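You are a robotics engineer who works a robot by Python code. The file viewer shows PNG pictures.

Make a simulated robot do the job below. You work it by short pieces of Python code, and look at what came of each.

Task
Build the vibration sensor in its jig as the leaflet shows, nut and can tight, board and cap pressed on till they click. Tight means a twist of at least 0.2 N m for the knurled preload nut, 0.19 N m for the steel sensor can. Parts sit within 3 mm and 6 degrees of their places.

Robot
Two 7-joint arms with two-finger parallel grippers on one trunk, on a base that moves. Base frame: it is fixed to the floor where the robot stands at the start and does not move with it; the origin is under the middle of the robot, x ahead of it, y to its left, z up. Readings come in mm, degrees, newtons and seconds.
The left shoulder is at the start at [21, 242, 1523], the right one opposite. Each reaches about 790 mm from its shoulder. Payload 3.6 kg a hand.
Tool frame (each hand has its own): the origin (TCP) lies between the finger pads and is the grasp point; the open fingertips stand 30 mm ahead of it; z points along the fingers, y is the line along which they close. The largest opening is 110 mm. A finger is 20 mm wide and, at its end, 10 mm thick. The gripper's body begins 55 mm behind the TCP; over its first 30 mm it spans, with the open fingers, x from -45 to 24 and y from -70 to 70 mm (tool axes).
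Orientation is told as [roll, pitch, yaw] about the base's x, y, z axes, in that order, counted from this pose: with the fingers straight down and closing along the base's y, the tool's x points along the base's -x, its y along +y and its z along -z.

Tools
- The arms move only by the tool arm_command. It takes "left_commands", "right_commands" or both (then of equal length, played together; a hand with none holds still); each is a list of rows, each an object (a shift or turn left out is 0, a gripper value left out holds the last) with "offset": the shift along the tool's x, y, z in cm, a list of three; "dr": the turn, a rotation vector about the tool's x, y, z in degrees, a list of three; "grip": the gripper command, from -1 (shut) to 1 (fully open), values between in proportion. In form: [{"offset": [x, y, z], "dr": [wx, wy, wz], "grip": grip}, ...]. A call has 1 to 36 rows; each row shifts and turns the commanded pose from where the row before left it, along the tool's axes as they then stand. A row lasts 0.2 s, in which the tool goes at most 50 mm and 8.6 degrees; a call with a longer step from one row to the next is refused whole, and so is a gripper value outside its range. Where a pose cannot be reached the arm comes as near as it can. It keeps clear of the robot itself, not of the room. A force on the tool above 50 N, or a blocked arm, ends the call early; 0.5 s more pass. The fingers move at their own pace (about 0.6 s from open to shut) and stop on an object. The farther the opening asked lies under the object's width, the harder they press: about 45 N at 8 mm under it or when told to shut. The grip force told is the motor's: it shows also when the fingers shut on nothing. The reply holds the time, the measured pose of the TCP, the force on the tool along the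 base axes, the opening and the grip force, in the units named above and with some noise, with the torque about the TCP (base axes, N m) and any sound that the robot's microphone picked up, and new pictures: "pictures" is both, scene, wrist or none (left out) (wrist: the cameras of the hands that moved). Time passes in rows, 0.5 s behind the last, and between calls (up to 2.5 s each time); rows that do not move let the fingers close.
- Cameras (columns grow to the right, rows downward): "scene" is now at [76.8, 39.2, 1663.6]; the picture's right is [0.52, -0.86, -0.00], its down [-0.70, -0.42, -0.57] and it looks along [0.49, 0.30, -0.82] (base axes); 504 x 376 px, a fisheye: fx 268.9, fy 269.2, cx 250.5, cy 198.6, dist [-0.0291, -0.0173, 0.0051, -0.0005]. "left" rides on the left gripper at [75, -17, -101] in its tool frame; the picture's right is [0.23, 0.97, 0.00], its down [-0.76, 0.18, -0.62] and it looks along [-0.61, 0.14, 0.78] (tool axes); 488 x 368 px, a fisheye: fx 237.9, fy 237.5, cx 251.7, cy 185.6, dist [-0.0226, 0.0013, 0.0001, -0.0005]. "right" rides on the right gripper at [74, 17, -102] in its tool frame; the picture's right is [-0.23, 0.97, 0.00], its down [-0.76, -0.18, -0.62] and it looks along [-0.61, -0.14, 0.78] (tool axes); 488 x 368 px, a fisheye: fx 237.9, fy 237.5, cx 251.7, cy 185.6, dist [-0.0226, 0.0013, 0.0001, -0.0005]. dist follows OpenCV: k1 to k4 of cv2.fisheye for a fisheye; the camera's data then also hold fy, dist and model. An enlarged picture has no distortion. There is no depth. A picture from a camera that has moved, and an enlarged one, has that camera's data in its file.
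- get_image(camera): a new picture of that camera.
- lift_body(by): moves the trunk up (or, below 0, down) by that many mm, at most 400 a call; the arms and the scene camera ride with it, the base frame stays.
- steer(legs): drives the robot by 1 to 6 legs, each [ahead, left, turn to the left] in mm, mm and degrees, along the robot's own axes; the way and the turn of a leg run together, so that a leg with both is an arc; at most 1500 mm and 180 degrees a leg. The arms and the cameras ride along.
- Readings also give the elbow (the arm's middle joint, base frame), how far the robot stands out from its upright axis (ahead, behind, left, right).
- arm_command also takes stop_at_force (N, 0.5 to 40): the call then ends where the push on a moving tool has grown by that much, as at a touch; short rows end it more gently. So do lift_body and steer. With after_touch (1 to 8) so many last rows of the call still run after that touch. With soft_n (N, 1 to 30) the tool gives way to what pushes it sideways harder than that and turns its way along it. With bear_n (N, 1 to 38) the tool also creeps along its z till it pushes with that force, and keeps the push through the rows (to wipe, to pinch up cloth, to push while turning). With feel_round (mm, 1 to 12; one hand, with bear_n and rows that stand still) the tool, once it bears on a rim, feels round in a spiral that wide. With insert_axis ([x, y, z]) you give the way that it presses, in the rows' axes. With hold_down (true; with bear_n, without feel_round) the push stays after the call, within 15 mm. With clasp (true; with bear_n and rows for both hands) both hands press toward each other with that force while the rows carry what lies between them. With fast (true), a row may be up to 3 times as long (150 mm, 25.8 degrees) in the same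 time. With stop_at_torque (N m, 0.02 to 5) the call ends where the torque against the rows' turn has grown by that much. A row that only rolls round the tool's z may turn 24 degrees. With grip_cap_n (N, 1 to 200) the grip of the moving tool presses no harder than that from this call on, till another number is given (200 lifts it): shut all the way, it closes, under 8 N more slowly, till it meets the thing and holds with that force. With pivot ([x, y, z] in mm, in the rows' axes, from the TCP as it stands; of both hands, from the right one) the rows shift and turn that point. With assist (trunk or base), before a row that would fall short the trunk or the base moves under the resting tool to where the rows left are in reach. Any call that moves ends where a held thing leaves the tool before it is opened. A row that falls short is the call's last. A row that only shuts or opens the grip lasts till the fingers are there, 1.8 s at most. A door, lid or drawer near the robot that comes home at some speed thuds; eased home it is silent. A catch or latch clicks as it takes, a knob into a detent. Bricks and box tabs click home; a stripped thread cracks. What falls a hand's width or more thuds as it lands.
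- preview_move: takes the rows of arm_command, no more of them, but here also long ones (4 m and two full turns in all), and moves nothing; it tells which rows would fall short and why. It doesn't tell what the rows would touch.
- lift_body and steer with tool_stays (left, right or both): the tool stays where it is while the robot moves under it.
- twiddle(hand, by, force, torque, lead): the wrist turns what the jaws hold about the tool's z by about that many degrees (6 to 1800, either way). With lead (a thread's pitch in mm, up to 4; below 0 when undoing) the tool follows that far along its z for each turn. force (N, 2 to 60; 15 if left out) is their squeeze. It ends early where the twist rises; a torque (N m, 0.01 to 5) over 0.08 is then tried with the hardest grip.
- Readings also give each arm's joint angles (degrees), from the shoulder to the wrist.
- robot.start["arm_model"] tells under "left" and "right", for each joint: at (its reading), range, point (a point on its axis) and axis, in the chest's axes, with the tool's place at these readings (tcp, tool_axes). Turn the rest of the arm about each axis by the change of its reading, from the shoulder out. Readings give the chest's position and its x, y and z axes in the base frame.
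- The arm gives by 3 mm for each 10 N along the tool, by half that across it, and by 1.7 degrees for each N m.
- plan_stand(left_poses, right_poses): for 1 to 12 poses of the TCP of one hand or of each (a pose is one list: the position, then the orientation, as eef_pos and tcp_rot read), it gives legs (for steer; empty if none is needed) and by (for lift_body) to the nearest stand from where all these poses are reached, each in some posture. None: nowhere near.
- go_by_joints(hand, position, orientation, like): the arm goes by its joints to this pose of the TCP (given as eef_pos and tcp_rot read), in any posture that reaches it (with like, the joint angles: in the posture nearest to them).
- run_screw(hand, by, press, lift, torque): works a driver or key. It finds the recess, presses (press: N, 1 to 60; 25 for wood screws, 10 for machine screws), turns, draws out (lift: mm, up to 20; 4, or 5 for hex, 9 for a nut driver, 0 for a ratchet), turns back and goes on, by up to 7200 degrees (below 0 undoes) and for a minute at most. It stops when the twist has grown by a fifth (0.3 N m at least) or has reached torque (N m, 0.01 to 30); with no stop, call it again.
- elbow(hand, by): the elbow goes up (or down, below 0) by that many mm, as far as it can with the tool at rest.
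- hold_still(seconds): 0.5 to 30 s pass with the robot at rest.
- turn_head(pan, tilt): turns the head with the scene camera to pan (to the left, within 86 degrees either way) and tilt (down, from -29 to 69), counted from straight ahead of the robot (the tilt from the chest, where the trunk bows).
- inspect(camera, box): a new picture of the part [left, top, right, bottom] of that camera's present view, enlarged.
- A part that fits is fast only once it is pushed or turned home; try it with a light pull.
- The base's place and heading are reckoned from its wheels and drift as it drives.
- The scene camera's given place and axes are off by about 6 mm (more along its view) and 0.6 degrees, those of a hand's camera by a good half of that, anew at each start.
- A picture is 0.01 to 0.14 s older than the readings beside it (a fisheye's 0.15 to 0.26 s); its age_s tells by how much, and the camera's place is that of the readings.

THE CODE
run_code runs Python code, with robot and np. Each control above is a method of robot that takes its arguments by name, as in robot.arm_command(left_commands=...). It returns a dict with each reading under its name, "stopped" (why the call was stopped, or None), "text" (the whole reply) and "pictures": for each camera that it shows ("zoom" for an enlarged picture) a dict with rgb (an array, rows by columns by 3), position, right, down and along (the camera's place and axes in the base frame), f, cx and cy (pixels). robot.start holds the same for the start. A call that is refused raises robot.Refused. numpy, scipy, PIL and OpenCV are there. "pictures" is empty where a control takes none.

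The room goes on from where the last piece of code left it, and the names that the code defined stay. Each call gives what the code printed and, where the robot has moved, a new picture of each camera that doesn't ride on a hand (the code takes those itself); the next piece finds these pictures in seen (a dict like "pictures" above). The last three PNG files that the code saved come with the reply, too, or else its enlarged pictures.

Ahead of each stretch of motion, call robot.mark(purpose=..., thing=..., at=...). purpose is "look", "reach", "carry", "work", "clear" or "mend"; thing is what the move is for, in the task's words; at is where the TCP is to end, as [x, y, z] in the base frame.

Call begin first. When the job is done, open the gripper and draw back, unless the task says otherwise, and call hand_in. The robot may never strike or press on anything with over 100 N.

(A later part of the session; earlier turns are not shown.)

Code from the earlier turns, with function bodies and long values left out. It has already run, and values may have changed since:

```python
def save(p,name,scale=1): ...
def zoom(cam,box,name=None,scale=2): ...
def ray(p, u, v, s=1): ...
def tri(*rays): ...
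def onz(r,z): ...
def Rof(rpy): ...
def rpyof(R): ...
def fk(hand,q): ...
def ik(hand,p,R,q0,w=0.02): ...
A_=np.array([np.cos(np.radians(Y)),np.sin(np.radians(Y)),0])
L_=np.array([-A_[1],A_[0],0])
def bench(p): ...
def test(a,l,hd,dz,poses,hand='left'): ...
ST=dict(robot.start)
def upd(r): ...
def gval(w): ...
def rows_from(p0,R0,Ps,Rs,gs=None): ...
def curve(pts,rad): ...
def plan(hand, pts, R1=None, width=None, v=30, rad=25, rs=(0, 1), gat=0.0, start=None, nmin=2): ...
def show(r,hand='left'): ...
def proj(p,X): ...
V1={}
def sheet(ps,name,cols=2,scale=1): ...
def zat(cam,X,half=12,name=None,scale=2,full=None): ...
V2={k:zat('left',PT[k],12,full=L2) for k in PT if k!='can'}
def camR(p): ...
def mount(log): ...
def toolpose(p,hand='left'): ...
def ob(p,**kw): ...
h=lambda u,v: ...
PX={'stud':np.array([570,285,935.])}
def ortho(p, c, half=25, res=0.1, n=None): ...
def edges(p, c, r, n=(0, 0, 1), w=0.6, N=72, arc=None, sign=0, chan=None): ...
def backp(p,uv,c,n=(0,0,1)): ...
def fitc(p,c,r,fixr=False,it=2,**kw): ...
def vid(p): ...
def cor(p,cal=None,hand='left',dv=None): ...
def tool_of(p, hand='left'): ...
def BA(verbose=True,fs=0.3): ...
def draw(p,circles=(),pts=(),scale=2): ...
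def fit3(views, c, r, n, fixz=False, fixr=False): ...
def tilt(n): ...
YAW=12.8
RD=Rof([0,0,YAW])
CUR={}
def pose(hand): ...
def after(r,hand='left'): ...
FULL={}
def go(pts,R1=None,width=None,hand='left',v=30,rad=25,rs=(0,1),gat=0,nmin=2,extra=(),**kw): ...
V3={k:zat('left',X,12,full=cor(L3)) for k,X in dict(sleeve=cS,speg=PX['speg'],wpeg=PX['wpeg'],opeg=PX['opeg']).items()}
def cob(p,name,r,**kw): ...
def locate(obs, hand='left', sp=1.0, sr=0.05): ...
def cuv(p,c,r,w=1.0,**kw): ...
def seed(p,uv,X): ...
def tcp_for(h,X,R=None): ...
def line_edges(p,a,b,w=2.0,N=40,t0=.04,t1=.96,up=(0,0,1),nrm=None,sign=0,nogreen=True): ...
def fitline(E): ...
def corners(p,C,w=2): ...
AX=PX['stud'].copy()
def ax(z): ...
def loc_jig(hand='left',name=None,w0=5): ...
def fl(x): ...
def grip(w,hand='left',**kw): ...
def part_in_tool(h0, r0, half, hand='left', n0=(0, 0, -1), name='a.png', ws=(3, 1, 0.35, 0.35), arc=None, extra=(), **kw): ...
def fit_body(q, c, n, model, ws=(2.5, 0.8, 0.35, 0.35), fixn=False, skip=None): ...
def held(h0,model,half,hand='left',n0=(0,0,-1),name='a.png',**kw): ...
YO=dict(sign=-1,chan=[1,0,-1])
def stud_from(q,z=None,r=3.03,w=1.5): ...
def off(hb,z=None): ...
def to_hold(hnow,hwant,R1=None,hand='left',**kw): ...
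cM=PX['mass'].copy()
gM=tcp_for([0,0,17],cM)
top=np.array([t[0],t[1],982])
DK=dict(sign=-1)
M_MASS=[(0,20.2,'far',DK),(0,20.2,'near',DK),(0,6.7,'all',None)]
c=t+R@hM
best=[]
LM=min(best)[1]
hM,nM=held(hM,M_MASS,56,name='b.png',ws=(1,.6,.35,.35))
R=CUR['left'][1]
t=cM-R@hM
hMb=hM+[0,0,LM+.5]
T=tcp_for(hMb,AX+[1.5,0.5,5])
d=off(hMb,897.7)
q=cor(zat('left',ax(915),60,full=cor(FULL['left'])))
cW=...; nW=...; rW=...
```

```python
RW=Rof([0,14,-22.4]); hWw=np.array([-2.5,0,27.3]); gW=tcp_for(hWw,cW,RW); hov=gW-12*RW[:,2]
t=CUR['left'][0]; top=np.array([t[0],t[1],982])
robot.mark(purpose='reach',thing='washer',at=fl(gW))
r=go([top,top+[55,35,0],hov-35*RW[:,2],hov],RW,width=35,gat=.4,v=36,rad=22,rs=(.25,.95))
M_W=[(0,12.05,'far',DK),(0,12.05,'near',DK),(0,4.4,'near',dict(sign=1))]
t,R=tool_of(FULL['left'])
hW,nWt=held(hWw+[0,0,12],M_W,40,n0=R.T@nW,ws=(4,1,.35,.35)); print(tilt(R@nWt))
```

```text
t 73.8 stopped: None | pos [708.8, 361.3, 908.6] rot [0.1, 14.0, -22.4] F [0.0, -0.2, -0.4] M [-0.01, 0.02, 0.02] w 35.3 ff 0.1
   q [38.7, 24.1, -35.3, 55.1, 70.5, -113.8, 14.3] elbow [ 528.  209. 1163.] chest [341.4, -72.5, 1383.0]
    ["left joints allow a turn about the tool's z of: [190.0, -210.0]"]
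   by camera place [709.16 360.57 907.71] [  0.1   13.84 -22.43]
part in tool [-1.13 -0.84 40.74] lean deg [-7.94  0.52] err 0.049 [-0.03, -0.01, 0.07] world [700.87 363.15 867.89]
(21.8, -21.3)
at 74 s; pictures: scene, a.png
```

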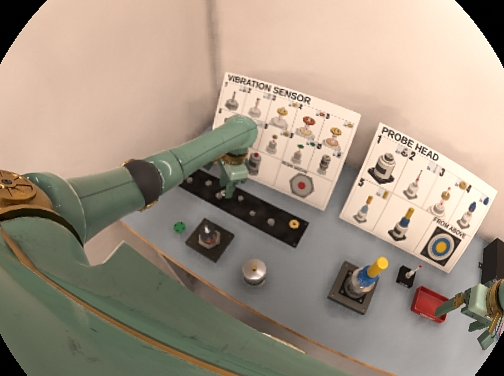

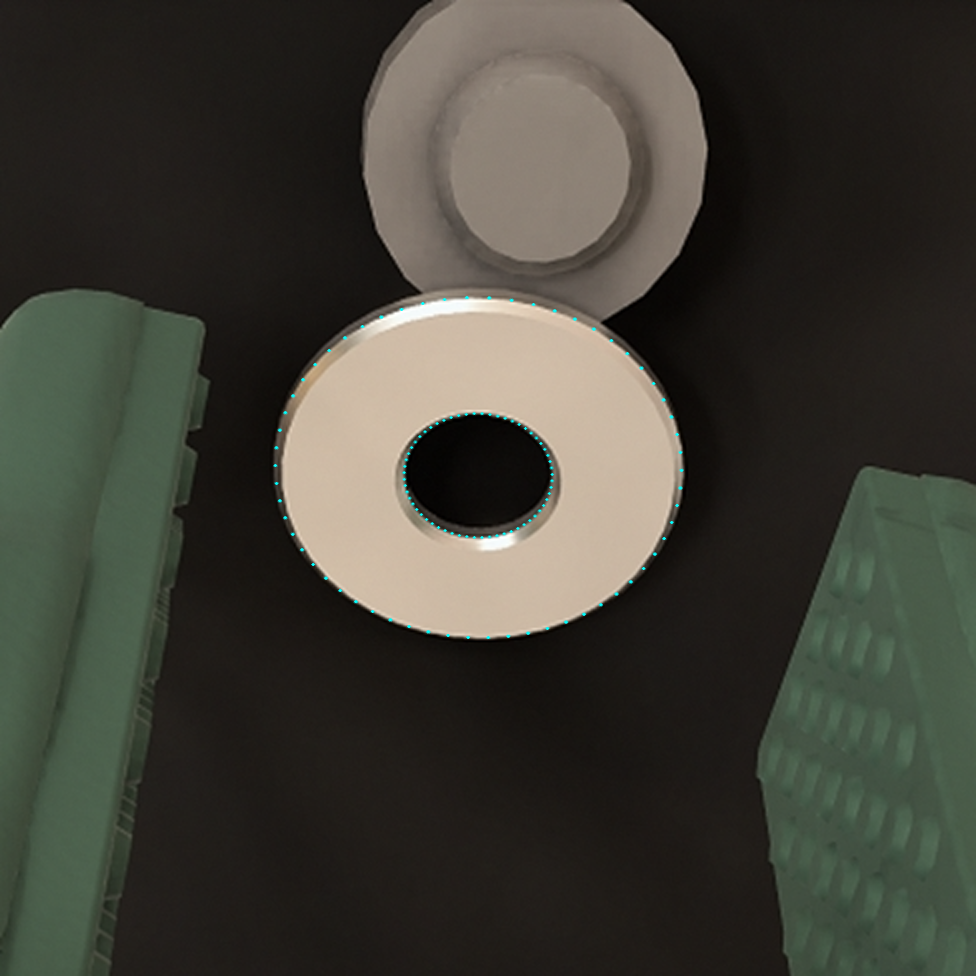

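```python
to_hold(hW,[-2.5,0,27.0],RW,v=3.5,stop_at_force=2.5)
hW,nWt=held([-2.5,0,27.3],M_W,40,n0=nWt,ws=(3,1,.35,.35))
```

```text
t 75.6 stopped: stopped in row 6 (left hand): the force on the tool changed by as much as was asked; the commanded pose now lies on the row's line, as far along as the tool got | pos [706.2, 363.0, 896.4] rot [0.2, 13.8, -22.2] F [-0.3, -0.6, 1.0] M [-0.02, 0.05, 0.0] w 35.3 ff 0.5
   q [38.4, 23.8, -35.7, 53.2, 69.0, -110.9, 12.4] elbow [ 531.  209. 1163.] chest [341.3, -72.7, 1383.0]
    ["left joints allow a turn about the tool's z of: [180.0, -210.0]", "stopped in row 6 (left hand): the force on the tool changed by as much as was asked; the commanded pose now lies on the row's line, as far along as the tool got"]
   by camera place [705.42 362.35 896.84] [  0.08  13.8  -22.28]
part in tool [-3.87 -0.33 30.18] lean deg [-6.71  0.34] err 0.037 [0.0, 0.02, 0.04] world [702.12 363.39 866.61]
at 76 s; pictures: scene, a.png
```

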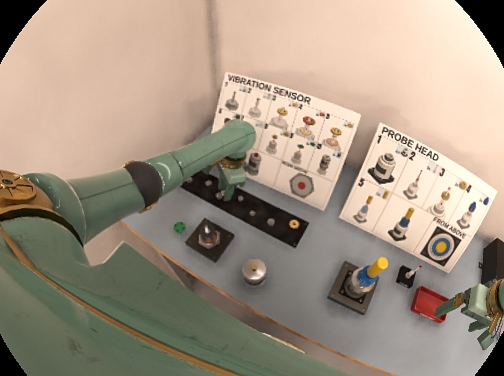

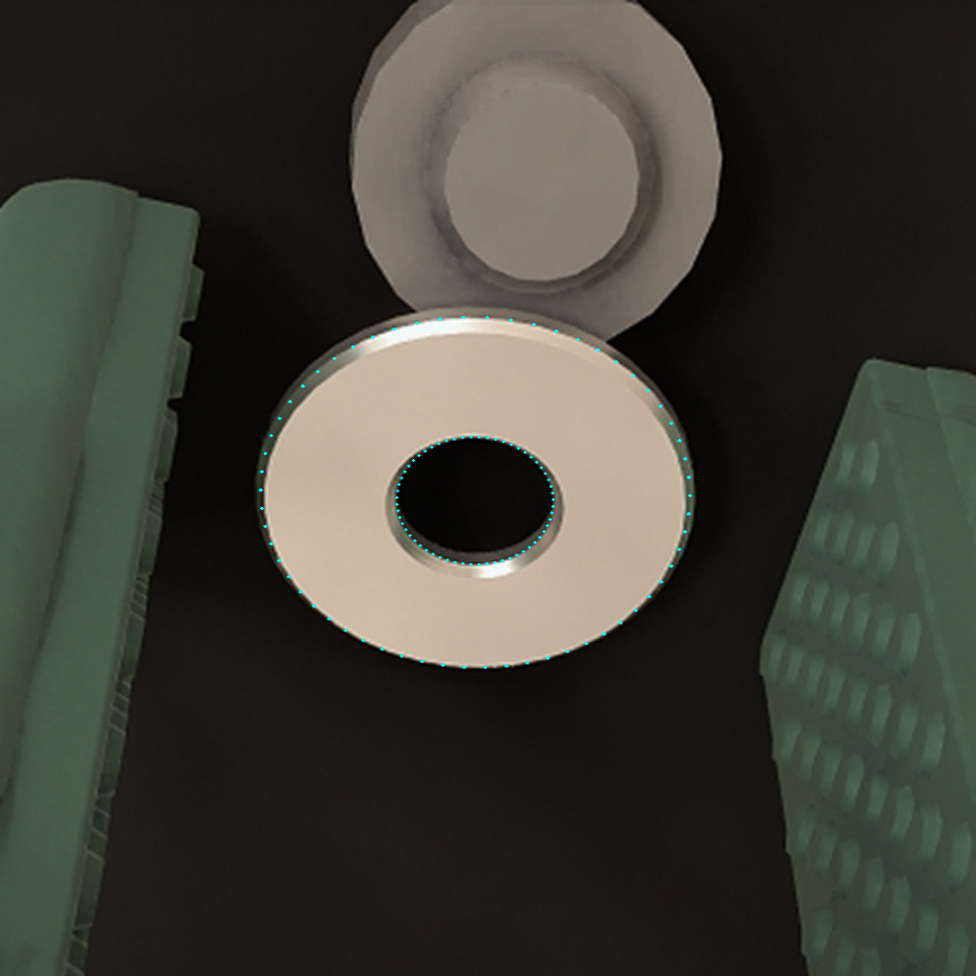

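```python
grip(0,grip_cap_n=20)
M_W=[(0,12.12,'far',DK),(-.5,11.55,'near',None),(0,4.4,'near',dict(sign=1)),(0,12.12,[-30,30],DK),(-.5,4.95,'far',None)]
hW,nWt=held([-2.8,0,28.3],M_W,30,n0=nWt,ws=(2,.4,.25,.25))
```

```text
t 76.8 stopped: None | pos [706.4, 362.7, 896.4] rot [0.0, 13.9, -22.3] F [0.1, -0.3, 0.6] M [-0.05, -0.03, 0.03] w 23.0 ff 17.1
   q [38.5, 23.7, -35.7, 53.0, 69.0, -111.0, 12.3] elbow [ 531.  207. 1164.] chest [341.3, -72.8, 1383.1]
    ['left_mean force: [-0.55, 0.01, 1.38]', 'right_mean force: [-0.06, -0.02, -0.37]', "left joints allow a turn about the tool's z of: [180.0, -210.0]"]
   by camera place [706.11 362.74 896.5 ] [  0.06  13.96 -22.28]
part in tool [-2.37  0.12 27.78] lean deg [-8.49 -0.75] err 0.025 [-0.02, 0.01, 0.08, -0.03, 0.01] world [702.09 364.55 868.97]
at 77 s; pictures: scene, a.png
```

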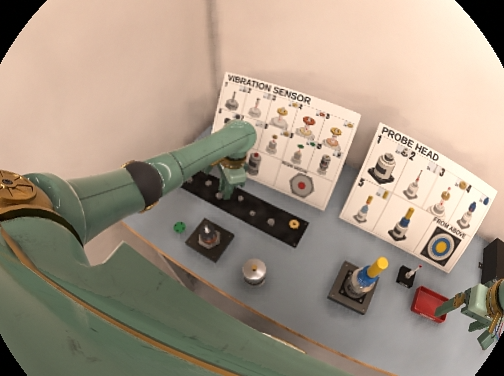

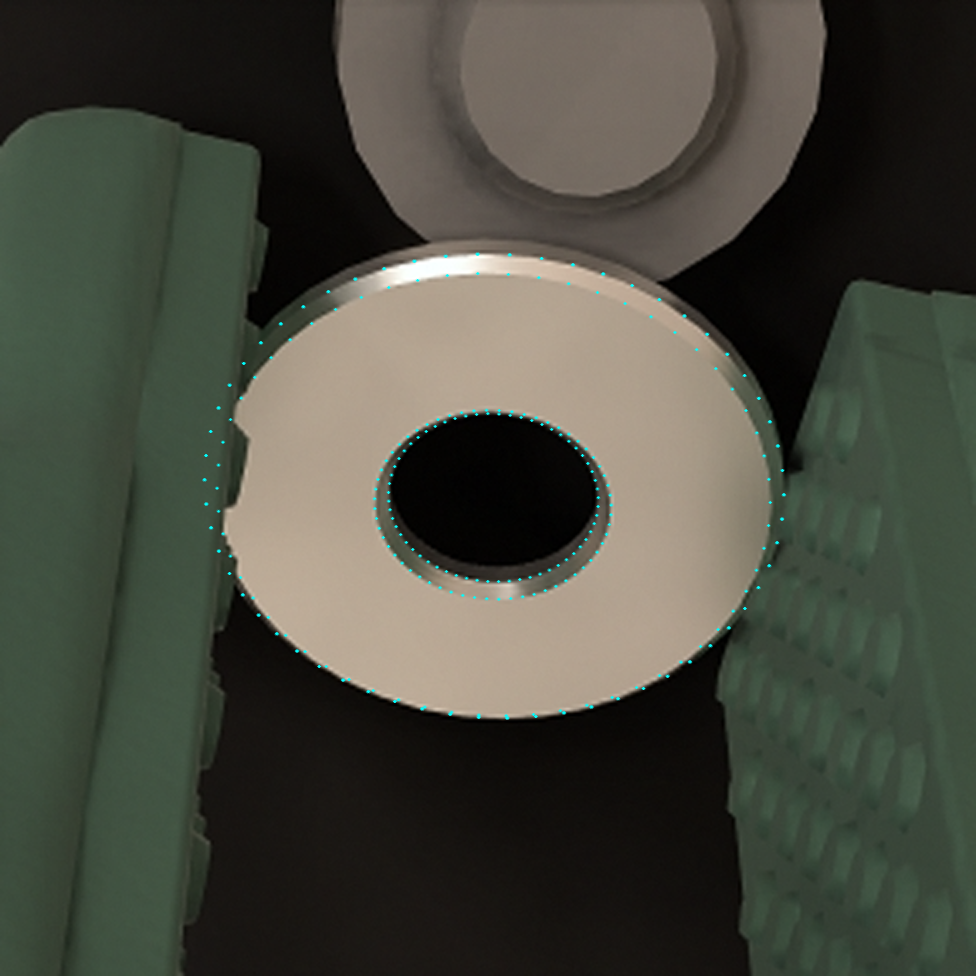

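```python
RWp=Rof([0,-8.0,YAW]); print(tilt(RWp@nWt))
R=CUR['left'][1]; t=cW-R@hW; CUR['left']=(t,R)
hWb=hW-1.5*nWt; T=tcp_for(hWb,AX+[1,0.3,3],RWp)
robot.mark(purpose='carry',thing='washer',at=fl(tcp_for(hWb,ax(918),RWp)))
r=go([t+[0,0,60],T+(t-T)*[.3,.3,0]+[0,0,16],T+[0,0,14],T],RWp,rad=35,v=36,rs=(.15,.85))
loc_jig()
hW2,nW2=held(hW,M_W,30,n0=nWt,ws=(.6,.4,.25,.25)); d=off(hWb,AX[2]); print(tilt(CUR['left'][1]@nW2))
q=cor(zat('left',AX,14,full=cor(FULL['left']))); save(draw(q,[(AX,3.03)]),'b.png')
```

```text
(0.9, -44.0)
t 79.3 stopped: None | pos [562.7, 281.5, 973.4] rot [0.0, -8.1, 12.7] F [0.4, -0.5, 0.2] M [-0.02, -0.01, 0.0] w 23.0 ff 17.0
   q [-4.6, 43.0, -18.9, 123.4, 69.1, -110.8, 70.7] elbow [ 338.  303. 1148.] chest [341.4, -72.5, 1382.9]
    ["left joints allow a turn about the tool's z of: [250.0, -130.0]"]
   by camera place [561.87 279.7  972.3 ] [ 0.12 -7.9  12.52]
jig fit: shift [-1.59  0.46 -0.51 -0.04  0.03  0.05] n [60, 59, 31, 60] p80 0.14 tool [560.19 280.16 971.72] [ 0.08 -7.86 12.58]
part in tool [-2.46  0.11 27.78] lean deg [-8.61 -0.72] err 0.027 [-0.02, 0.01, 0.14, -0.02, 0.02] world [566.24 281.66 944.54]
OFFSET from axis / height [-1.61 -0.23  4.09]
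(1.1, -34.6)
at 79 s; pictures: scene, a.png, b.png
```

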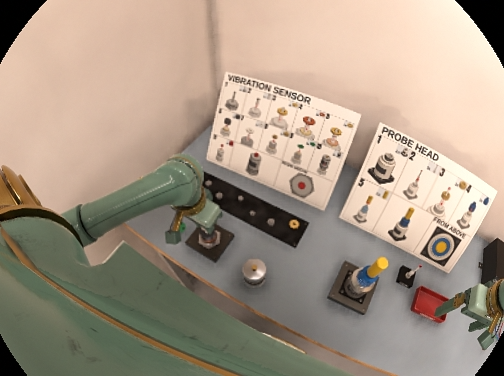

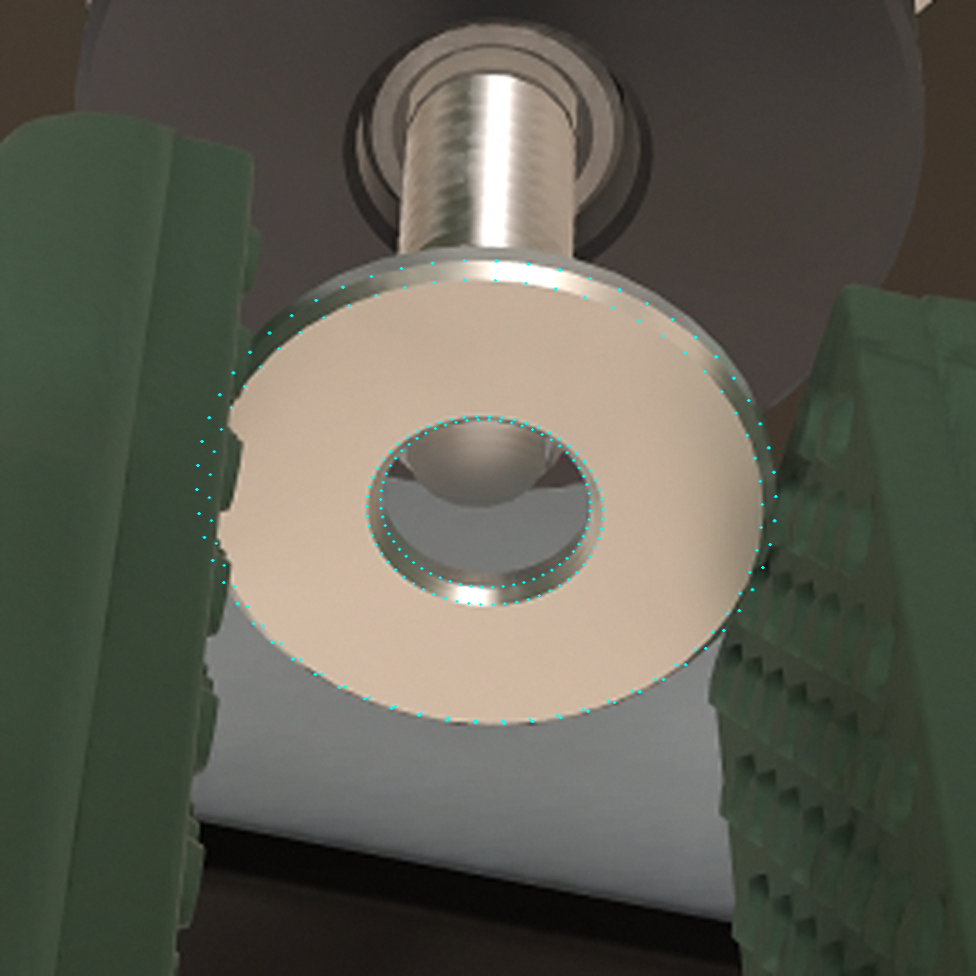

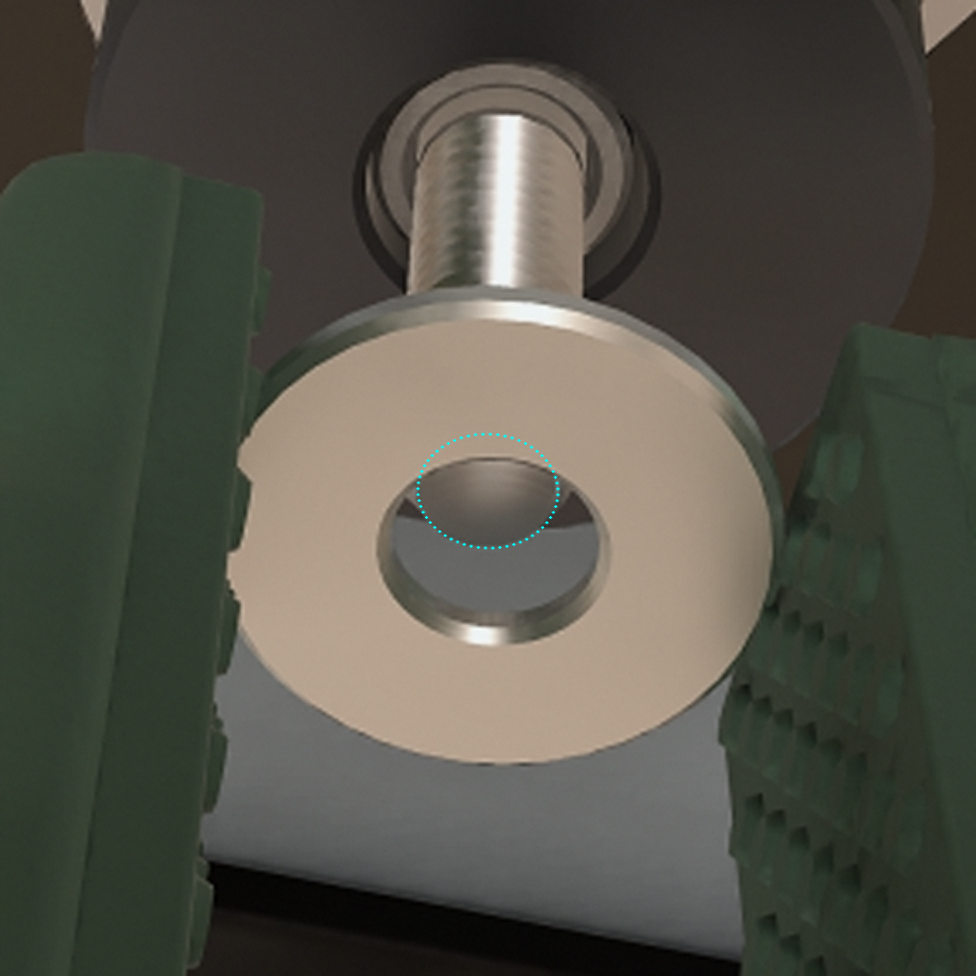

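```python
r=go([tcp_for(hWb,ax(AX[2]+2),RWp),tcp_for(hWb,ax(920.5),RWp)],RWp,v=4,rad=1,stop_at_force=3)
loc_jig(); d=off(hWb,915.7)
if d[2]<7:
    robot.mark(purpose='clear',thing='washer',at=fl(CUR['left'][0]))
    grip(39); loc_jig()
q=cor(zat('left',ax(922),50,full=cor(FULL['left']))); c=stud_from(q)
save(draw(q,[(c,3.0),(ax(917.2),12.1)]),'a.png')
```

```text
t 80.7 stopped: stopped in row 5 (left hand): the force on the tool changed by as much as was asked; the commanded pose now lies on the row's line, as far along as the tool got | pos [563.6, 280.6, 968.9] rot [0.0, -8.1, 12.7] F [0.1, 0.5, -1.2] M [-0.01, 0.01, 0.0] w 22.8 ff 17.1
   q [-4.3, 42.6, -19.3, 122.4, 68.3, -110.1, 70.0] elbow [ 338.  298. 1144.] chest [341.3, -72.6, 1382.9]
    ["left joints allow a turn about the tool's z of: [250.0, -130.0]", "stopped in row 5 (left hand): the force on the tool changed by as much as was asked; the commanded pose now lies on the row's line, as far along as the tool got"]
   by camera place [563.65 280.17 967.87] [ 0.13 -7.94 12.48]
jig fit: shift [-1.26  0.43 -0.66 -0.01  0.04 -0.01] n [60, 60, 29, 60] p80 0.13 tool [562.33 280.57 967.14] [ 0.13 -7.9  12.46]
OFFSET from axis / height [ 0.55  0.2  22.75]
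stud top [567.73 281.82 938.94] 3.03 0.021
at 81 s; pictures: scene, a.png
```

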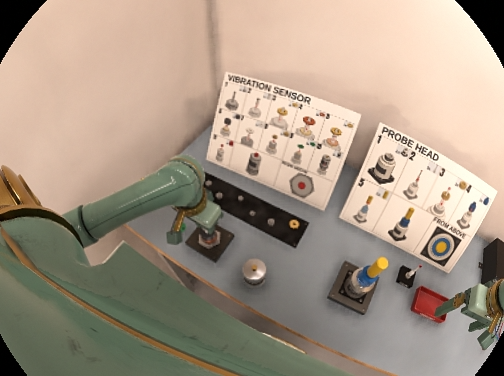

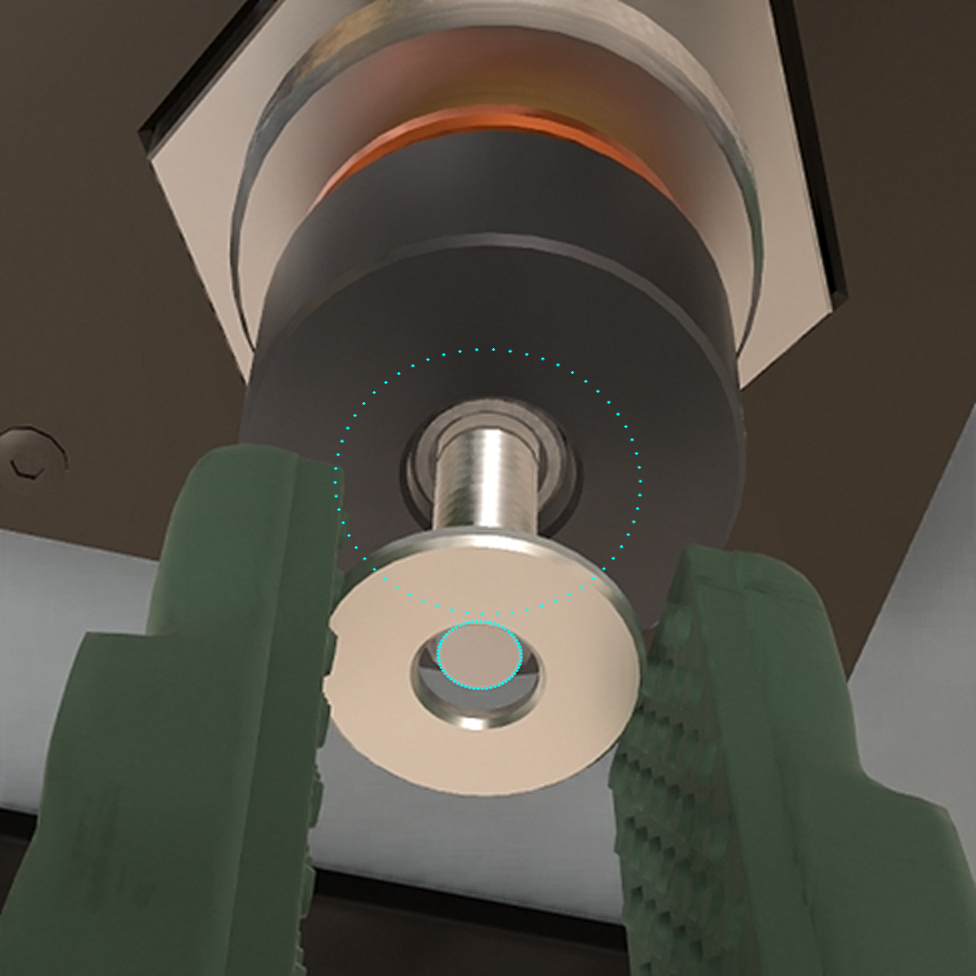

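```python
M_W2=[(0,12.12,'far',DK),(-.5,11.55,'near',None),(-.5,4.95,'far',None)]
hW2,nW2=held(hW,M_W2,30,n0=nWt,ws=(.6,.4,.25,.25)); d=off(hW2-1.5*nW2,AX[2]); print(tilt(CUR['left'][1]@nW2))
```

```text
part in tool [-2.55  0.14 27.89] lean deg [-10.72  -0.54] err 0.019 [-0.05, 0.01, 0.0] world [568.5  282.14 939.87]
OFFSET from axis / height [ 0.68  0.24 -0.56]
(2.9, -0.8)
at 81 s; pictures: a.png
```

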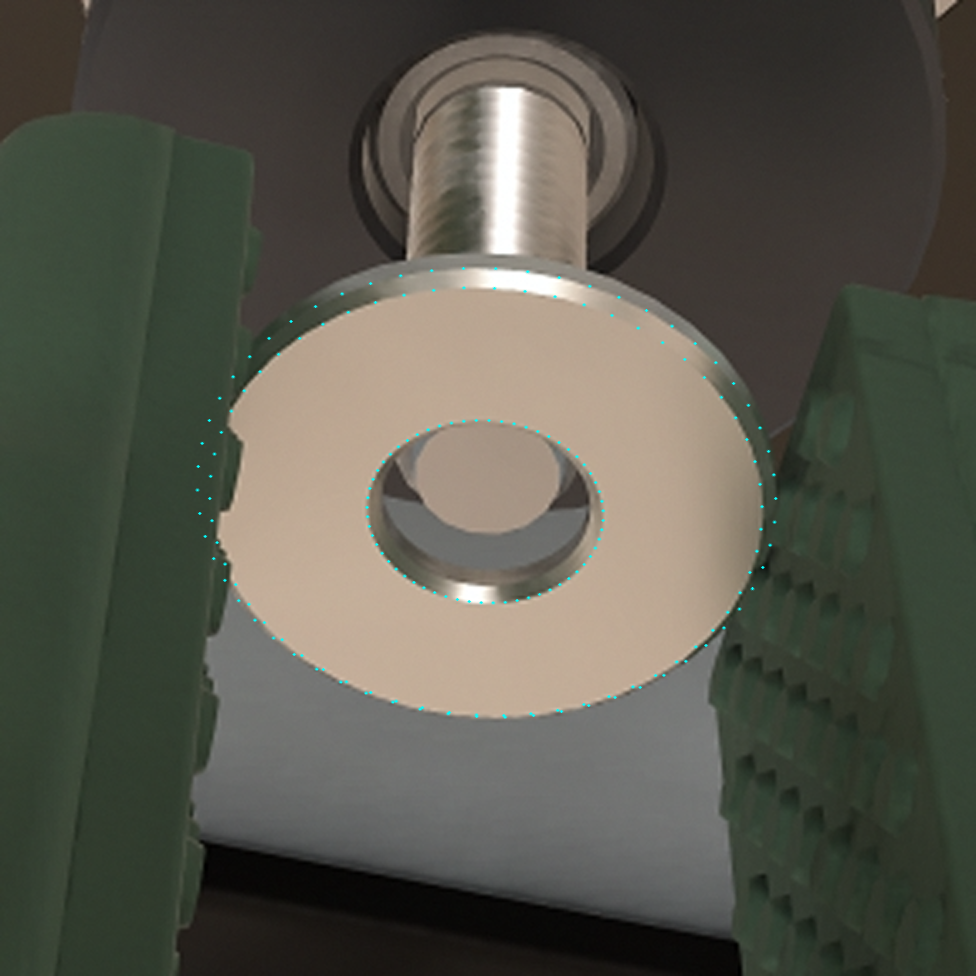

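```python
hW,nWt=hW2,nW2; hWb=hW-1.5*nWt; RWp=Rof([0,-9.5,YAW-.3])
bk=-0.15*A_
r=go([tcp_for(hWb,ax(AX[2]-0.7)+bk,CUR['left'][1]),tcp_for(hWb,ax(920.5)+bk,RWp)],RWp,v=3.5,rad=.3,rs=(.3,1),stop_at_force=3.5)
loc_jig(); d=off(hWb,915.7)
if d[2]<7:
    robot.mark(purpose='clear',thing='washer',at=fl(CUR['left'][0]))
    grip(39); loc_jig()
q=cor(zat('left',ax(922),50,full=cor(FULL['left']))); c=stud_from(q)
save(draw(q,[(c,3.0),(ax(917.2),12.1)]),'a.png')
```

```text
t 82.9 stopped: None | pos [562.2, 280.9, 951.5] rot [-0.3, -9.5, 12.7] F [0.6, -0.2, -0.3] M [0.0, 0.0, 0.05] w 22.8 ff 16.8
   q [-6.6, 41.8, -19.4, 120.6, 63.0, -104.1, 66.1] elbow [ 329.  299. 1144.] chest [341.3, -72.7, 1383.0]
    ["left joints allow a turn about the tool's z of: [250.0, -140.0]"]
   by camera place [561.   281.14 950.46] [-0.23 -9.29 12.7 ]
jig fit: shift [-1.15 -0.79 -1.07 -0.01 -0.06 -0.09] n [60, 59, 24, 60] p80 0.13 tool [560.01 280.21 949.48] [-0.25 -9.35 12.61]
OFFSET from axis / height [-0.9  -0.14  5.17]
t 83.5 stopped: None | pos [562.9, 281.3, 951.6] rot [-0.3, -9.4, 12.7] F [0.3, -0.2, 0.4] M [-0.03, 0.01, -0.01] w 38.8 ff 0.1
   q [-6.5, 41.7, -19.4, 120.5, 62.9, -104.0, 66.0] elbow [ 325.  295. 1140.] chest [341.4, -72.5, 1382.9]
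    ['left_mean force: [0.06, 0.04, 0.65]', 'right_mean force: [-0.02, 0.0, -0.36]', "left joints allow a turn about the tool's z of: [250.0, -140.0]"]
   by camera place [562.29 280.89 950.38] [-0.26 -9.43 12.61]
jig fit: shift [-2.07 -0.46 -1.16 -0.01  0.04 -0.03] n [60, 46, 26, 60] p80 0.13 tool [560.18 280.37 949.16] [-0.26 -9.39 12.58]
stud top [567.54 281.87 938.94] 3.03 0.019
at 84 s; pictures: scene, a.png
```

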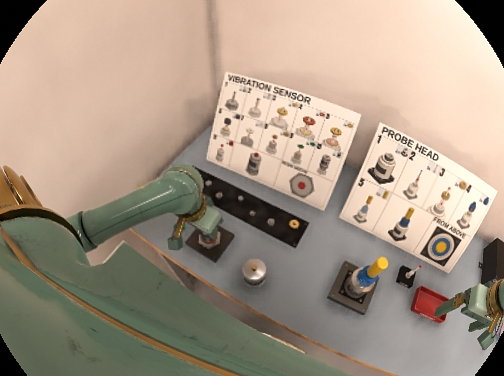

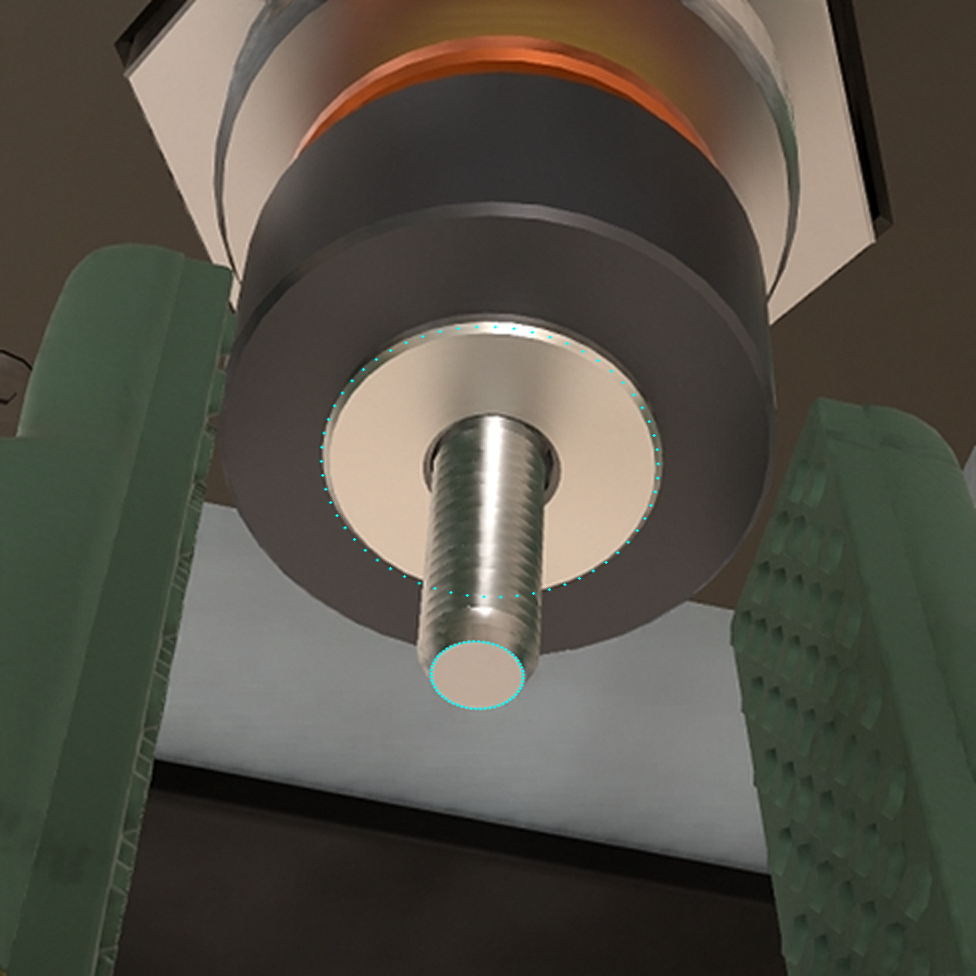

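```python
AX[:2]=c[:2]
cN=PX['nut'].copy(); gN=tcp_for([0,0,23],cN)
t=CUR['left'][0]; top=np.array([t[0],t[1],986])
robot.mark(purpose='reach',thing='knurled preload nut',at=fl(gN))
r=go([top,(top+gN)/2*[1,1,0]+[0,0,980],gN+[0,0,48],gN+[0,0,14]],RD,v=36,rad=25,rs=(.15,.85))
M_N=[(0,13.1,'far',YO),(0,13.1,'near',YO),(0,4.4,'near',None)]
hN,nN=held([0,0,37],M_N[:2],36,fixn=True,ws=(5,1,.35,.35))
```

```text
t 86.9 stopped: None | pos [765.1, 144.9, 912.8] rot [0.1, -0.5, 12.9] F [-0.5, 0.3, -0.3] M [-0.01, -0.01, 0.04] w 38.8 ff 0.1
   q [34.9, 7.2, -40.4, 66.2, 59.9, -107.8, 67.1] elbow [ 524.  118. 1133.] chest [341.5, -72.6, 1383.0]
    ["left joints allow a turn about the tool's z of: [240.0, -120.0]"]
   by camera place [763.56 145.83 912.56] [ 0.23 -0.45 12.85]
part in tool [ 2.55  1.03 38.84] lean deg [-0. -0.] err 0.04 [0.0, 0.03] world [761.11 146.48 873.7 ]
at 87 s; pictures: scene, a.png
```

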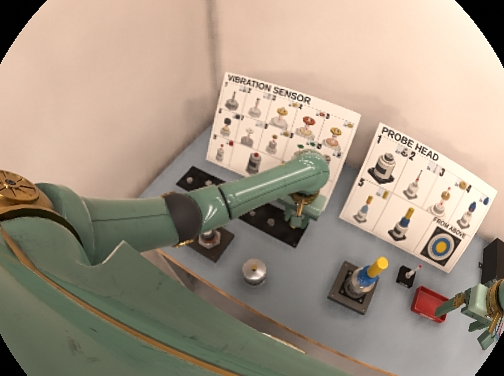

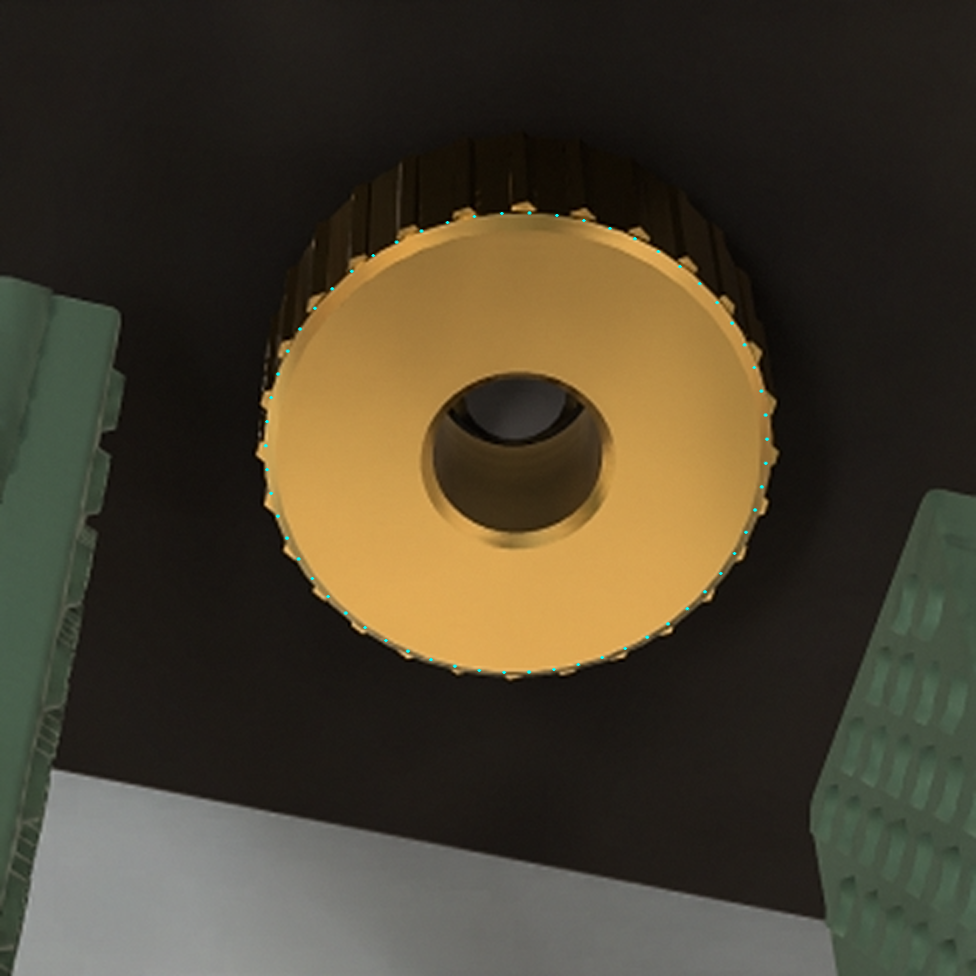

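```python
to_hold(hN,[0,0,22],v=7)
hN,nN=held([0,0,22],M_N[:2],40,fixn=True,name=None)
assert abs(hN[1])<1.3 and abs(hN[0])<1.3
grip(0,grip_cap_n=30)
hN,nN=held(hN,M_N,40,name='b.png',ws=(1,.6,.35,.35))
assert 23<ST['left_grip_width']<28
R=CUR['left'][1]; t=cN-R@hN; CUR['left']=(t,R)
hNb=hN+[0,0,11.5]; T=tcp_for(hNb,AX+[1.3,-1,3])
robot.mark(purpose='carry',thing='knurled preload nut',at=fl(tcp_for(hNb,AX)))
r=go([t+[0,0,60],T+(t-T)*[.3,.3,0]+[0,0,16],T+[0,0,14],T],RD,rad=35,v=36)
loc_jig()
hN2,nN=held(hN,[(0,13.1,'far',YO),(0,13.1,'near',None),(0,4.4,'all',None)],40,ws=(.6,.5,.35,.35)); d=off(hNb,AX[2])
```

```text
t 88.2 stopped: None | pos [761.8, 145.3, 895.8] rot [-0.2, 0.0, 12.9] F [0.2, 0.2, -0.3] M [0.01, 0.04, 0.01] w 38.8 ff 0.1
   q [34.8, 6.8, -41.0, 62.8, 58.4, -103.7, 64.3] elbow [ 524.  115. 1134.] chest [341.5, -72.7, 1383.0]
    ["left joints allow a turn about the tool's z of: [240.0, -120.0]"]
   by camera place [760.81 145.01 895.99] [-0.    0.   12.82]
part in tool [ 0.63  1.42 21.03] lean deg [-0.  0.] err 0.04 [-0.01, 0.0] world [759.87 146.26 874.97]
Traceback (most recent call last):
  File "code60", line 4, in <module>
    assert abs(hN[1])<1.3 and abs(hN[0])<1.3
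           ^^^^^^^^^^^^^^^^^^^^^^^^^^^^^^^^^
AssertionError
at 88 s; pictures: scene, 333_zoom.png
```

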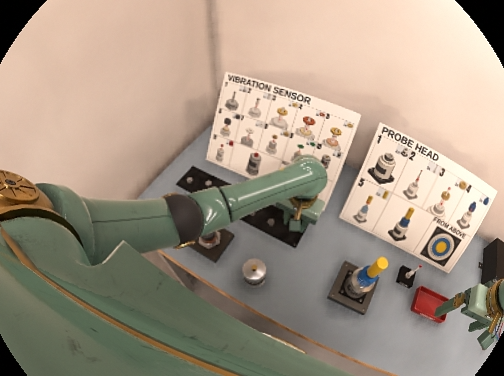

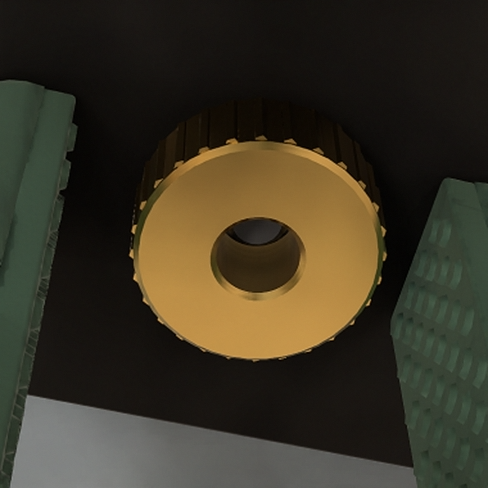

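```python
after(robot.arm_command(left_commands=[{'offset':[0.05,0.12,0],'grip':-1},{'grip':-1},{'grip':-1}],grip_cap_n=30))
hN,nN=held([0,0,21],M_N,40,name='b.png',ws=(2,.6,.35,.35))
assert 23<ST['left_grip_width']<28
R=CUR['left'][1]; t=cN-R@hN; CUR['left']=(t,R)
hNb=hN+[0,0,11.5]; T=tcp_for(hNb,AX+[1.3,-1,3])
robot.mark(purpose='carry',thing='knurled preload nut',at=fl(tcp_for(hNb,AX)))
r=go([t+[0,0,60],T+(t-T)*[.3,.3,0]+[0,0,16],T+[0,0,14],T],RD,rad=35,v=36)
loc_jig()
hN2,nN=held(hN,[(0,13.1,'far',YO),(0,13.1,'near',None),(0,4.4,'all',None)],40,ws=(.6,.5,.35,.35)); d=off(hNb,AX[2])
```

```text
t 88.9 stopped: None | pos [761.0, 147.7, 896.2] rot [-0.3, 0.3, 13.0] F [0.0, -0.2, 0.9] M [0.0, -0.02, 0.02] w 24.8 ff 19.3
   q [34.9, 6.9, -40.8, 62.5, 58.8, -103.7, 63.9] elbow [ 524.  115. 1134.] chest [341.5, -72.7, 1383.0]
    ['left_mean force: [0.22, -0.74, 1.04]', 'right_mean force: [0.09, -0.14, 0.17]', "left joints allow a turn about the tool's z of: [240.0, -120.0]"]
   by camera place [760.92 146.96 896.38] [-0.35  0.32 12.8 ]
part in tool [-1.05  0.59 23.22] lean deg [ 3.98 -0.61] err 0.048 [-0.01, 0.0, 0.07] world [761.72 147.61 873.15]
t 92.0 stopped: None | pos [567.7, 283.6, 976.0] rot [0.2, -0.1, 12.7] F [-0.2, -0.3, -0.3] M [-0.01, 0.0, 0.02] w 24.8 ff 26.0
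   q [1.2, 39.0, -18.3, 118.4, 81.4, -125.8, 75.9] elbow [ 359.  286. 1134.] chest [341.3, -72.7, 1383.1]
    ["left joints allow a turn about the tool's z of: [250.0, -120.0]"]
   by camera place [568.52 281.99 976.24] [ 0.28 -0.11 12.78]
jig fit: shift [-2.44  0.29  1.54  0.04  0.05 -0.03] n [60, 50, 33, 60] p80 0.15 tool [566.   282.32 977.73] [ 0.33 -0.07 12.75]
part in tool [ 0.92  0.07 19.19] lean deg [-0.2   0.08] err 0.037 [-0.04, -0.0, 0.04] world [565.09 282.29 958.55]
OFFSET from axis / height [-0.64  1.47  4.08]
at 92 s; pictures: scene, b.png, a.png
```

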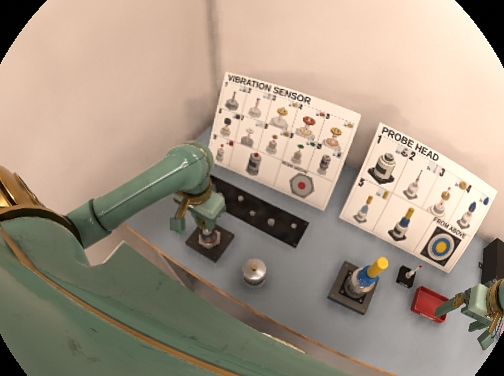

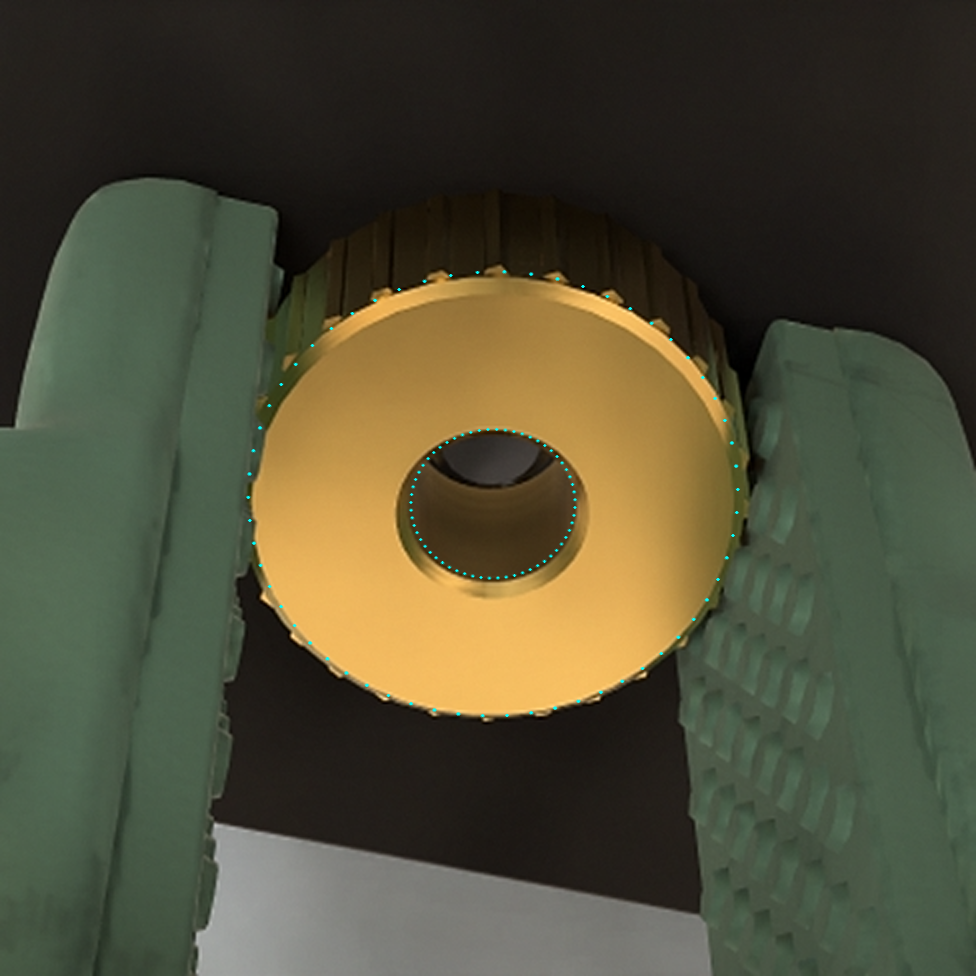

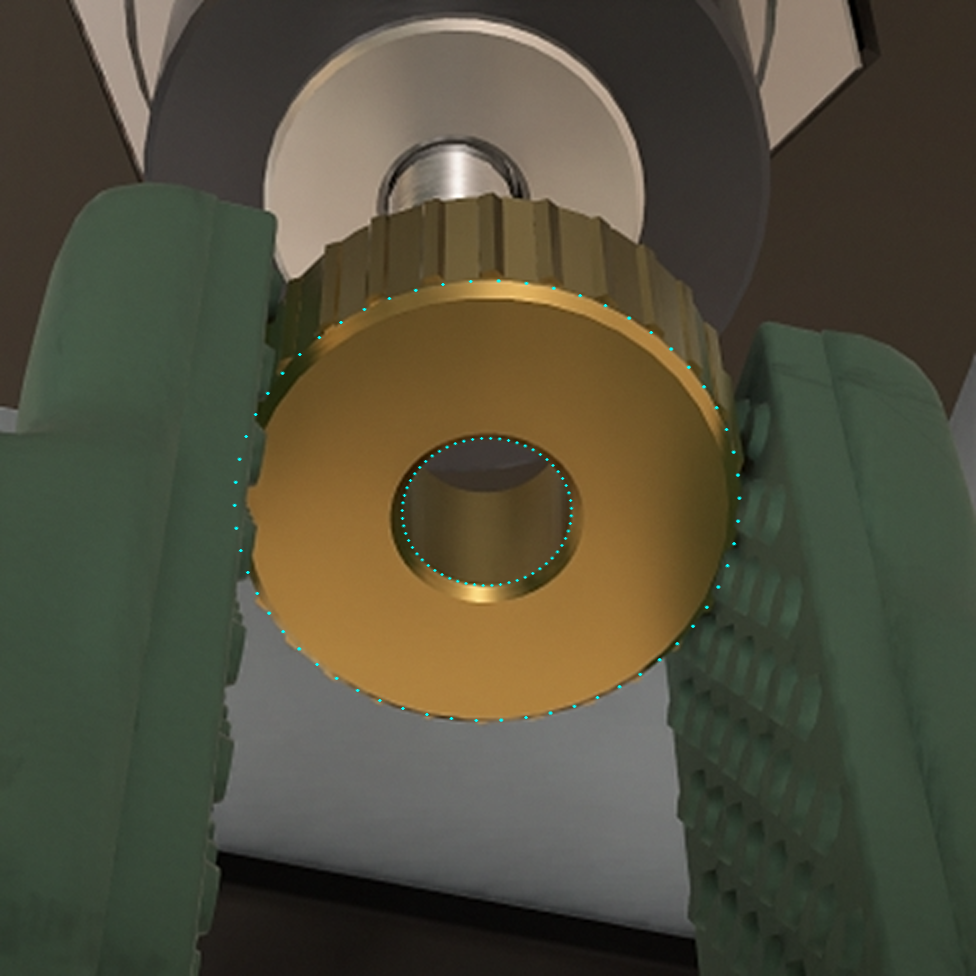

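```python
hN=np.array([0.6,0.14,19.7]); hNb=hN+[0,0,11.4]
r=go([tcp_for(hNb,ax(AX[2]+2.5))],RD,v=4)
loc_jig(); d=off(hNb,AX[2])
r=go([tcp_for(hNb,ax(AX[2]+min(1,d[2]-.5))),tcp_for(hNb,ax(918))],RD,v=3.5,rad=.5,stop_at_force=4)
loc_jig(); d=off(hNb,AX[2])
M_N2=[(0,13.1,'far',YO),(0,13.1,'near',None),(0,4.4,'all',None)]
hN2,nN=held(hN,M_N2,40,ws=(.6,.5,.35,.35))
```

```text
t 92.7 stopped: None | pos [570.4, 281.8, 970.3] rot [0.2, -0.1, 12.8] F [0.4, 0.3, -0.5] M [-0.01, 0.02, -0.01] w 24.8 ff 26.4
   q [1.2, 38.3, -18.6, 117.4, 80.0, -124.8, 74.8] elbow [ 360.  282. 1132.] chest [341.4, -72.5, 1383.1]
    ["left joints allow a turn about the tool's z of: [250.0, -120.0]"]
   by camera place [570.4  281.52 969.99] [ 0.24 -0.09 12.78]
jig fit: shift [-2.65  0.46  1.18  0.01  0.05 -0.05] n [60, 52, 25, 60] p80 0.13 tool [567.69 281.95 971.12] [ 0.26 -0.04 12.74]
OFFSET from axis / height [-0.48  0.23  1.08]
t 94.8 stopped: stopped in row 8 (left hand): the force on the tool changed by as much as was asked; the commanded pose now lies on the row's line, as far along as the tool got | pos [569.7, 282.7, 954.6] rot [-0.4, 0.1, 13.1] F [-1.9, 0.6, -0.5] M [0.03, 0.04, 0.0] w 24.8 ff 26.6
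   q [0.5, 37.2, -18.7, 114.8, 76.9, -121.3, 71.3] elbow [ 359.  279. 1129.] chest [341.2, -72.6, 1383.0]
    ["left joints allow a turn about the tool's z of: [250.0, -130.0]", "stopped in row 8 (left hand): the force on the tool changed by as much as was asked; the commanded pose now lies on the row's line, as far along as the tool got"]
   by camera place [569.61 282.68 954.99] [-0.29  0.1  13.07]
jig fit: shift [-1.05 -0.55 -1.34 -0.    0.04 -0.06] n [60, 54, 25, 60] p80 0.12 tool [568.54 282.05 953.6 ] [-0.28  0.14 13.  ]
OFFSET from axis / height [  0.34   0.02 -16.44]
part in tool [-0.27 -0.16 21.26] lean deg [-0.41 -3.29] err 0.102 [0.01, -0.05, 0.02] world [568.81 281.84 932.34]
at 95 s; pictures: scene, a.png
```

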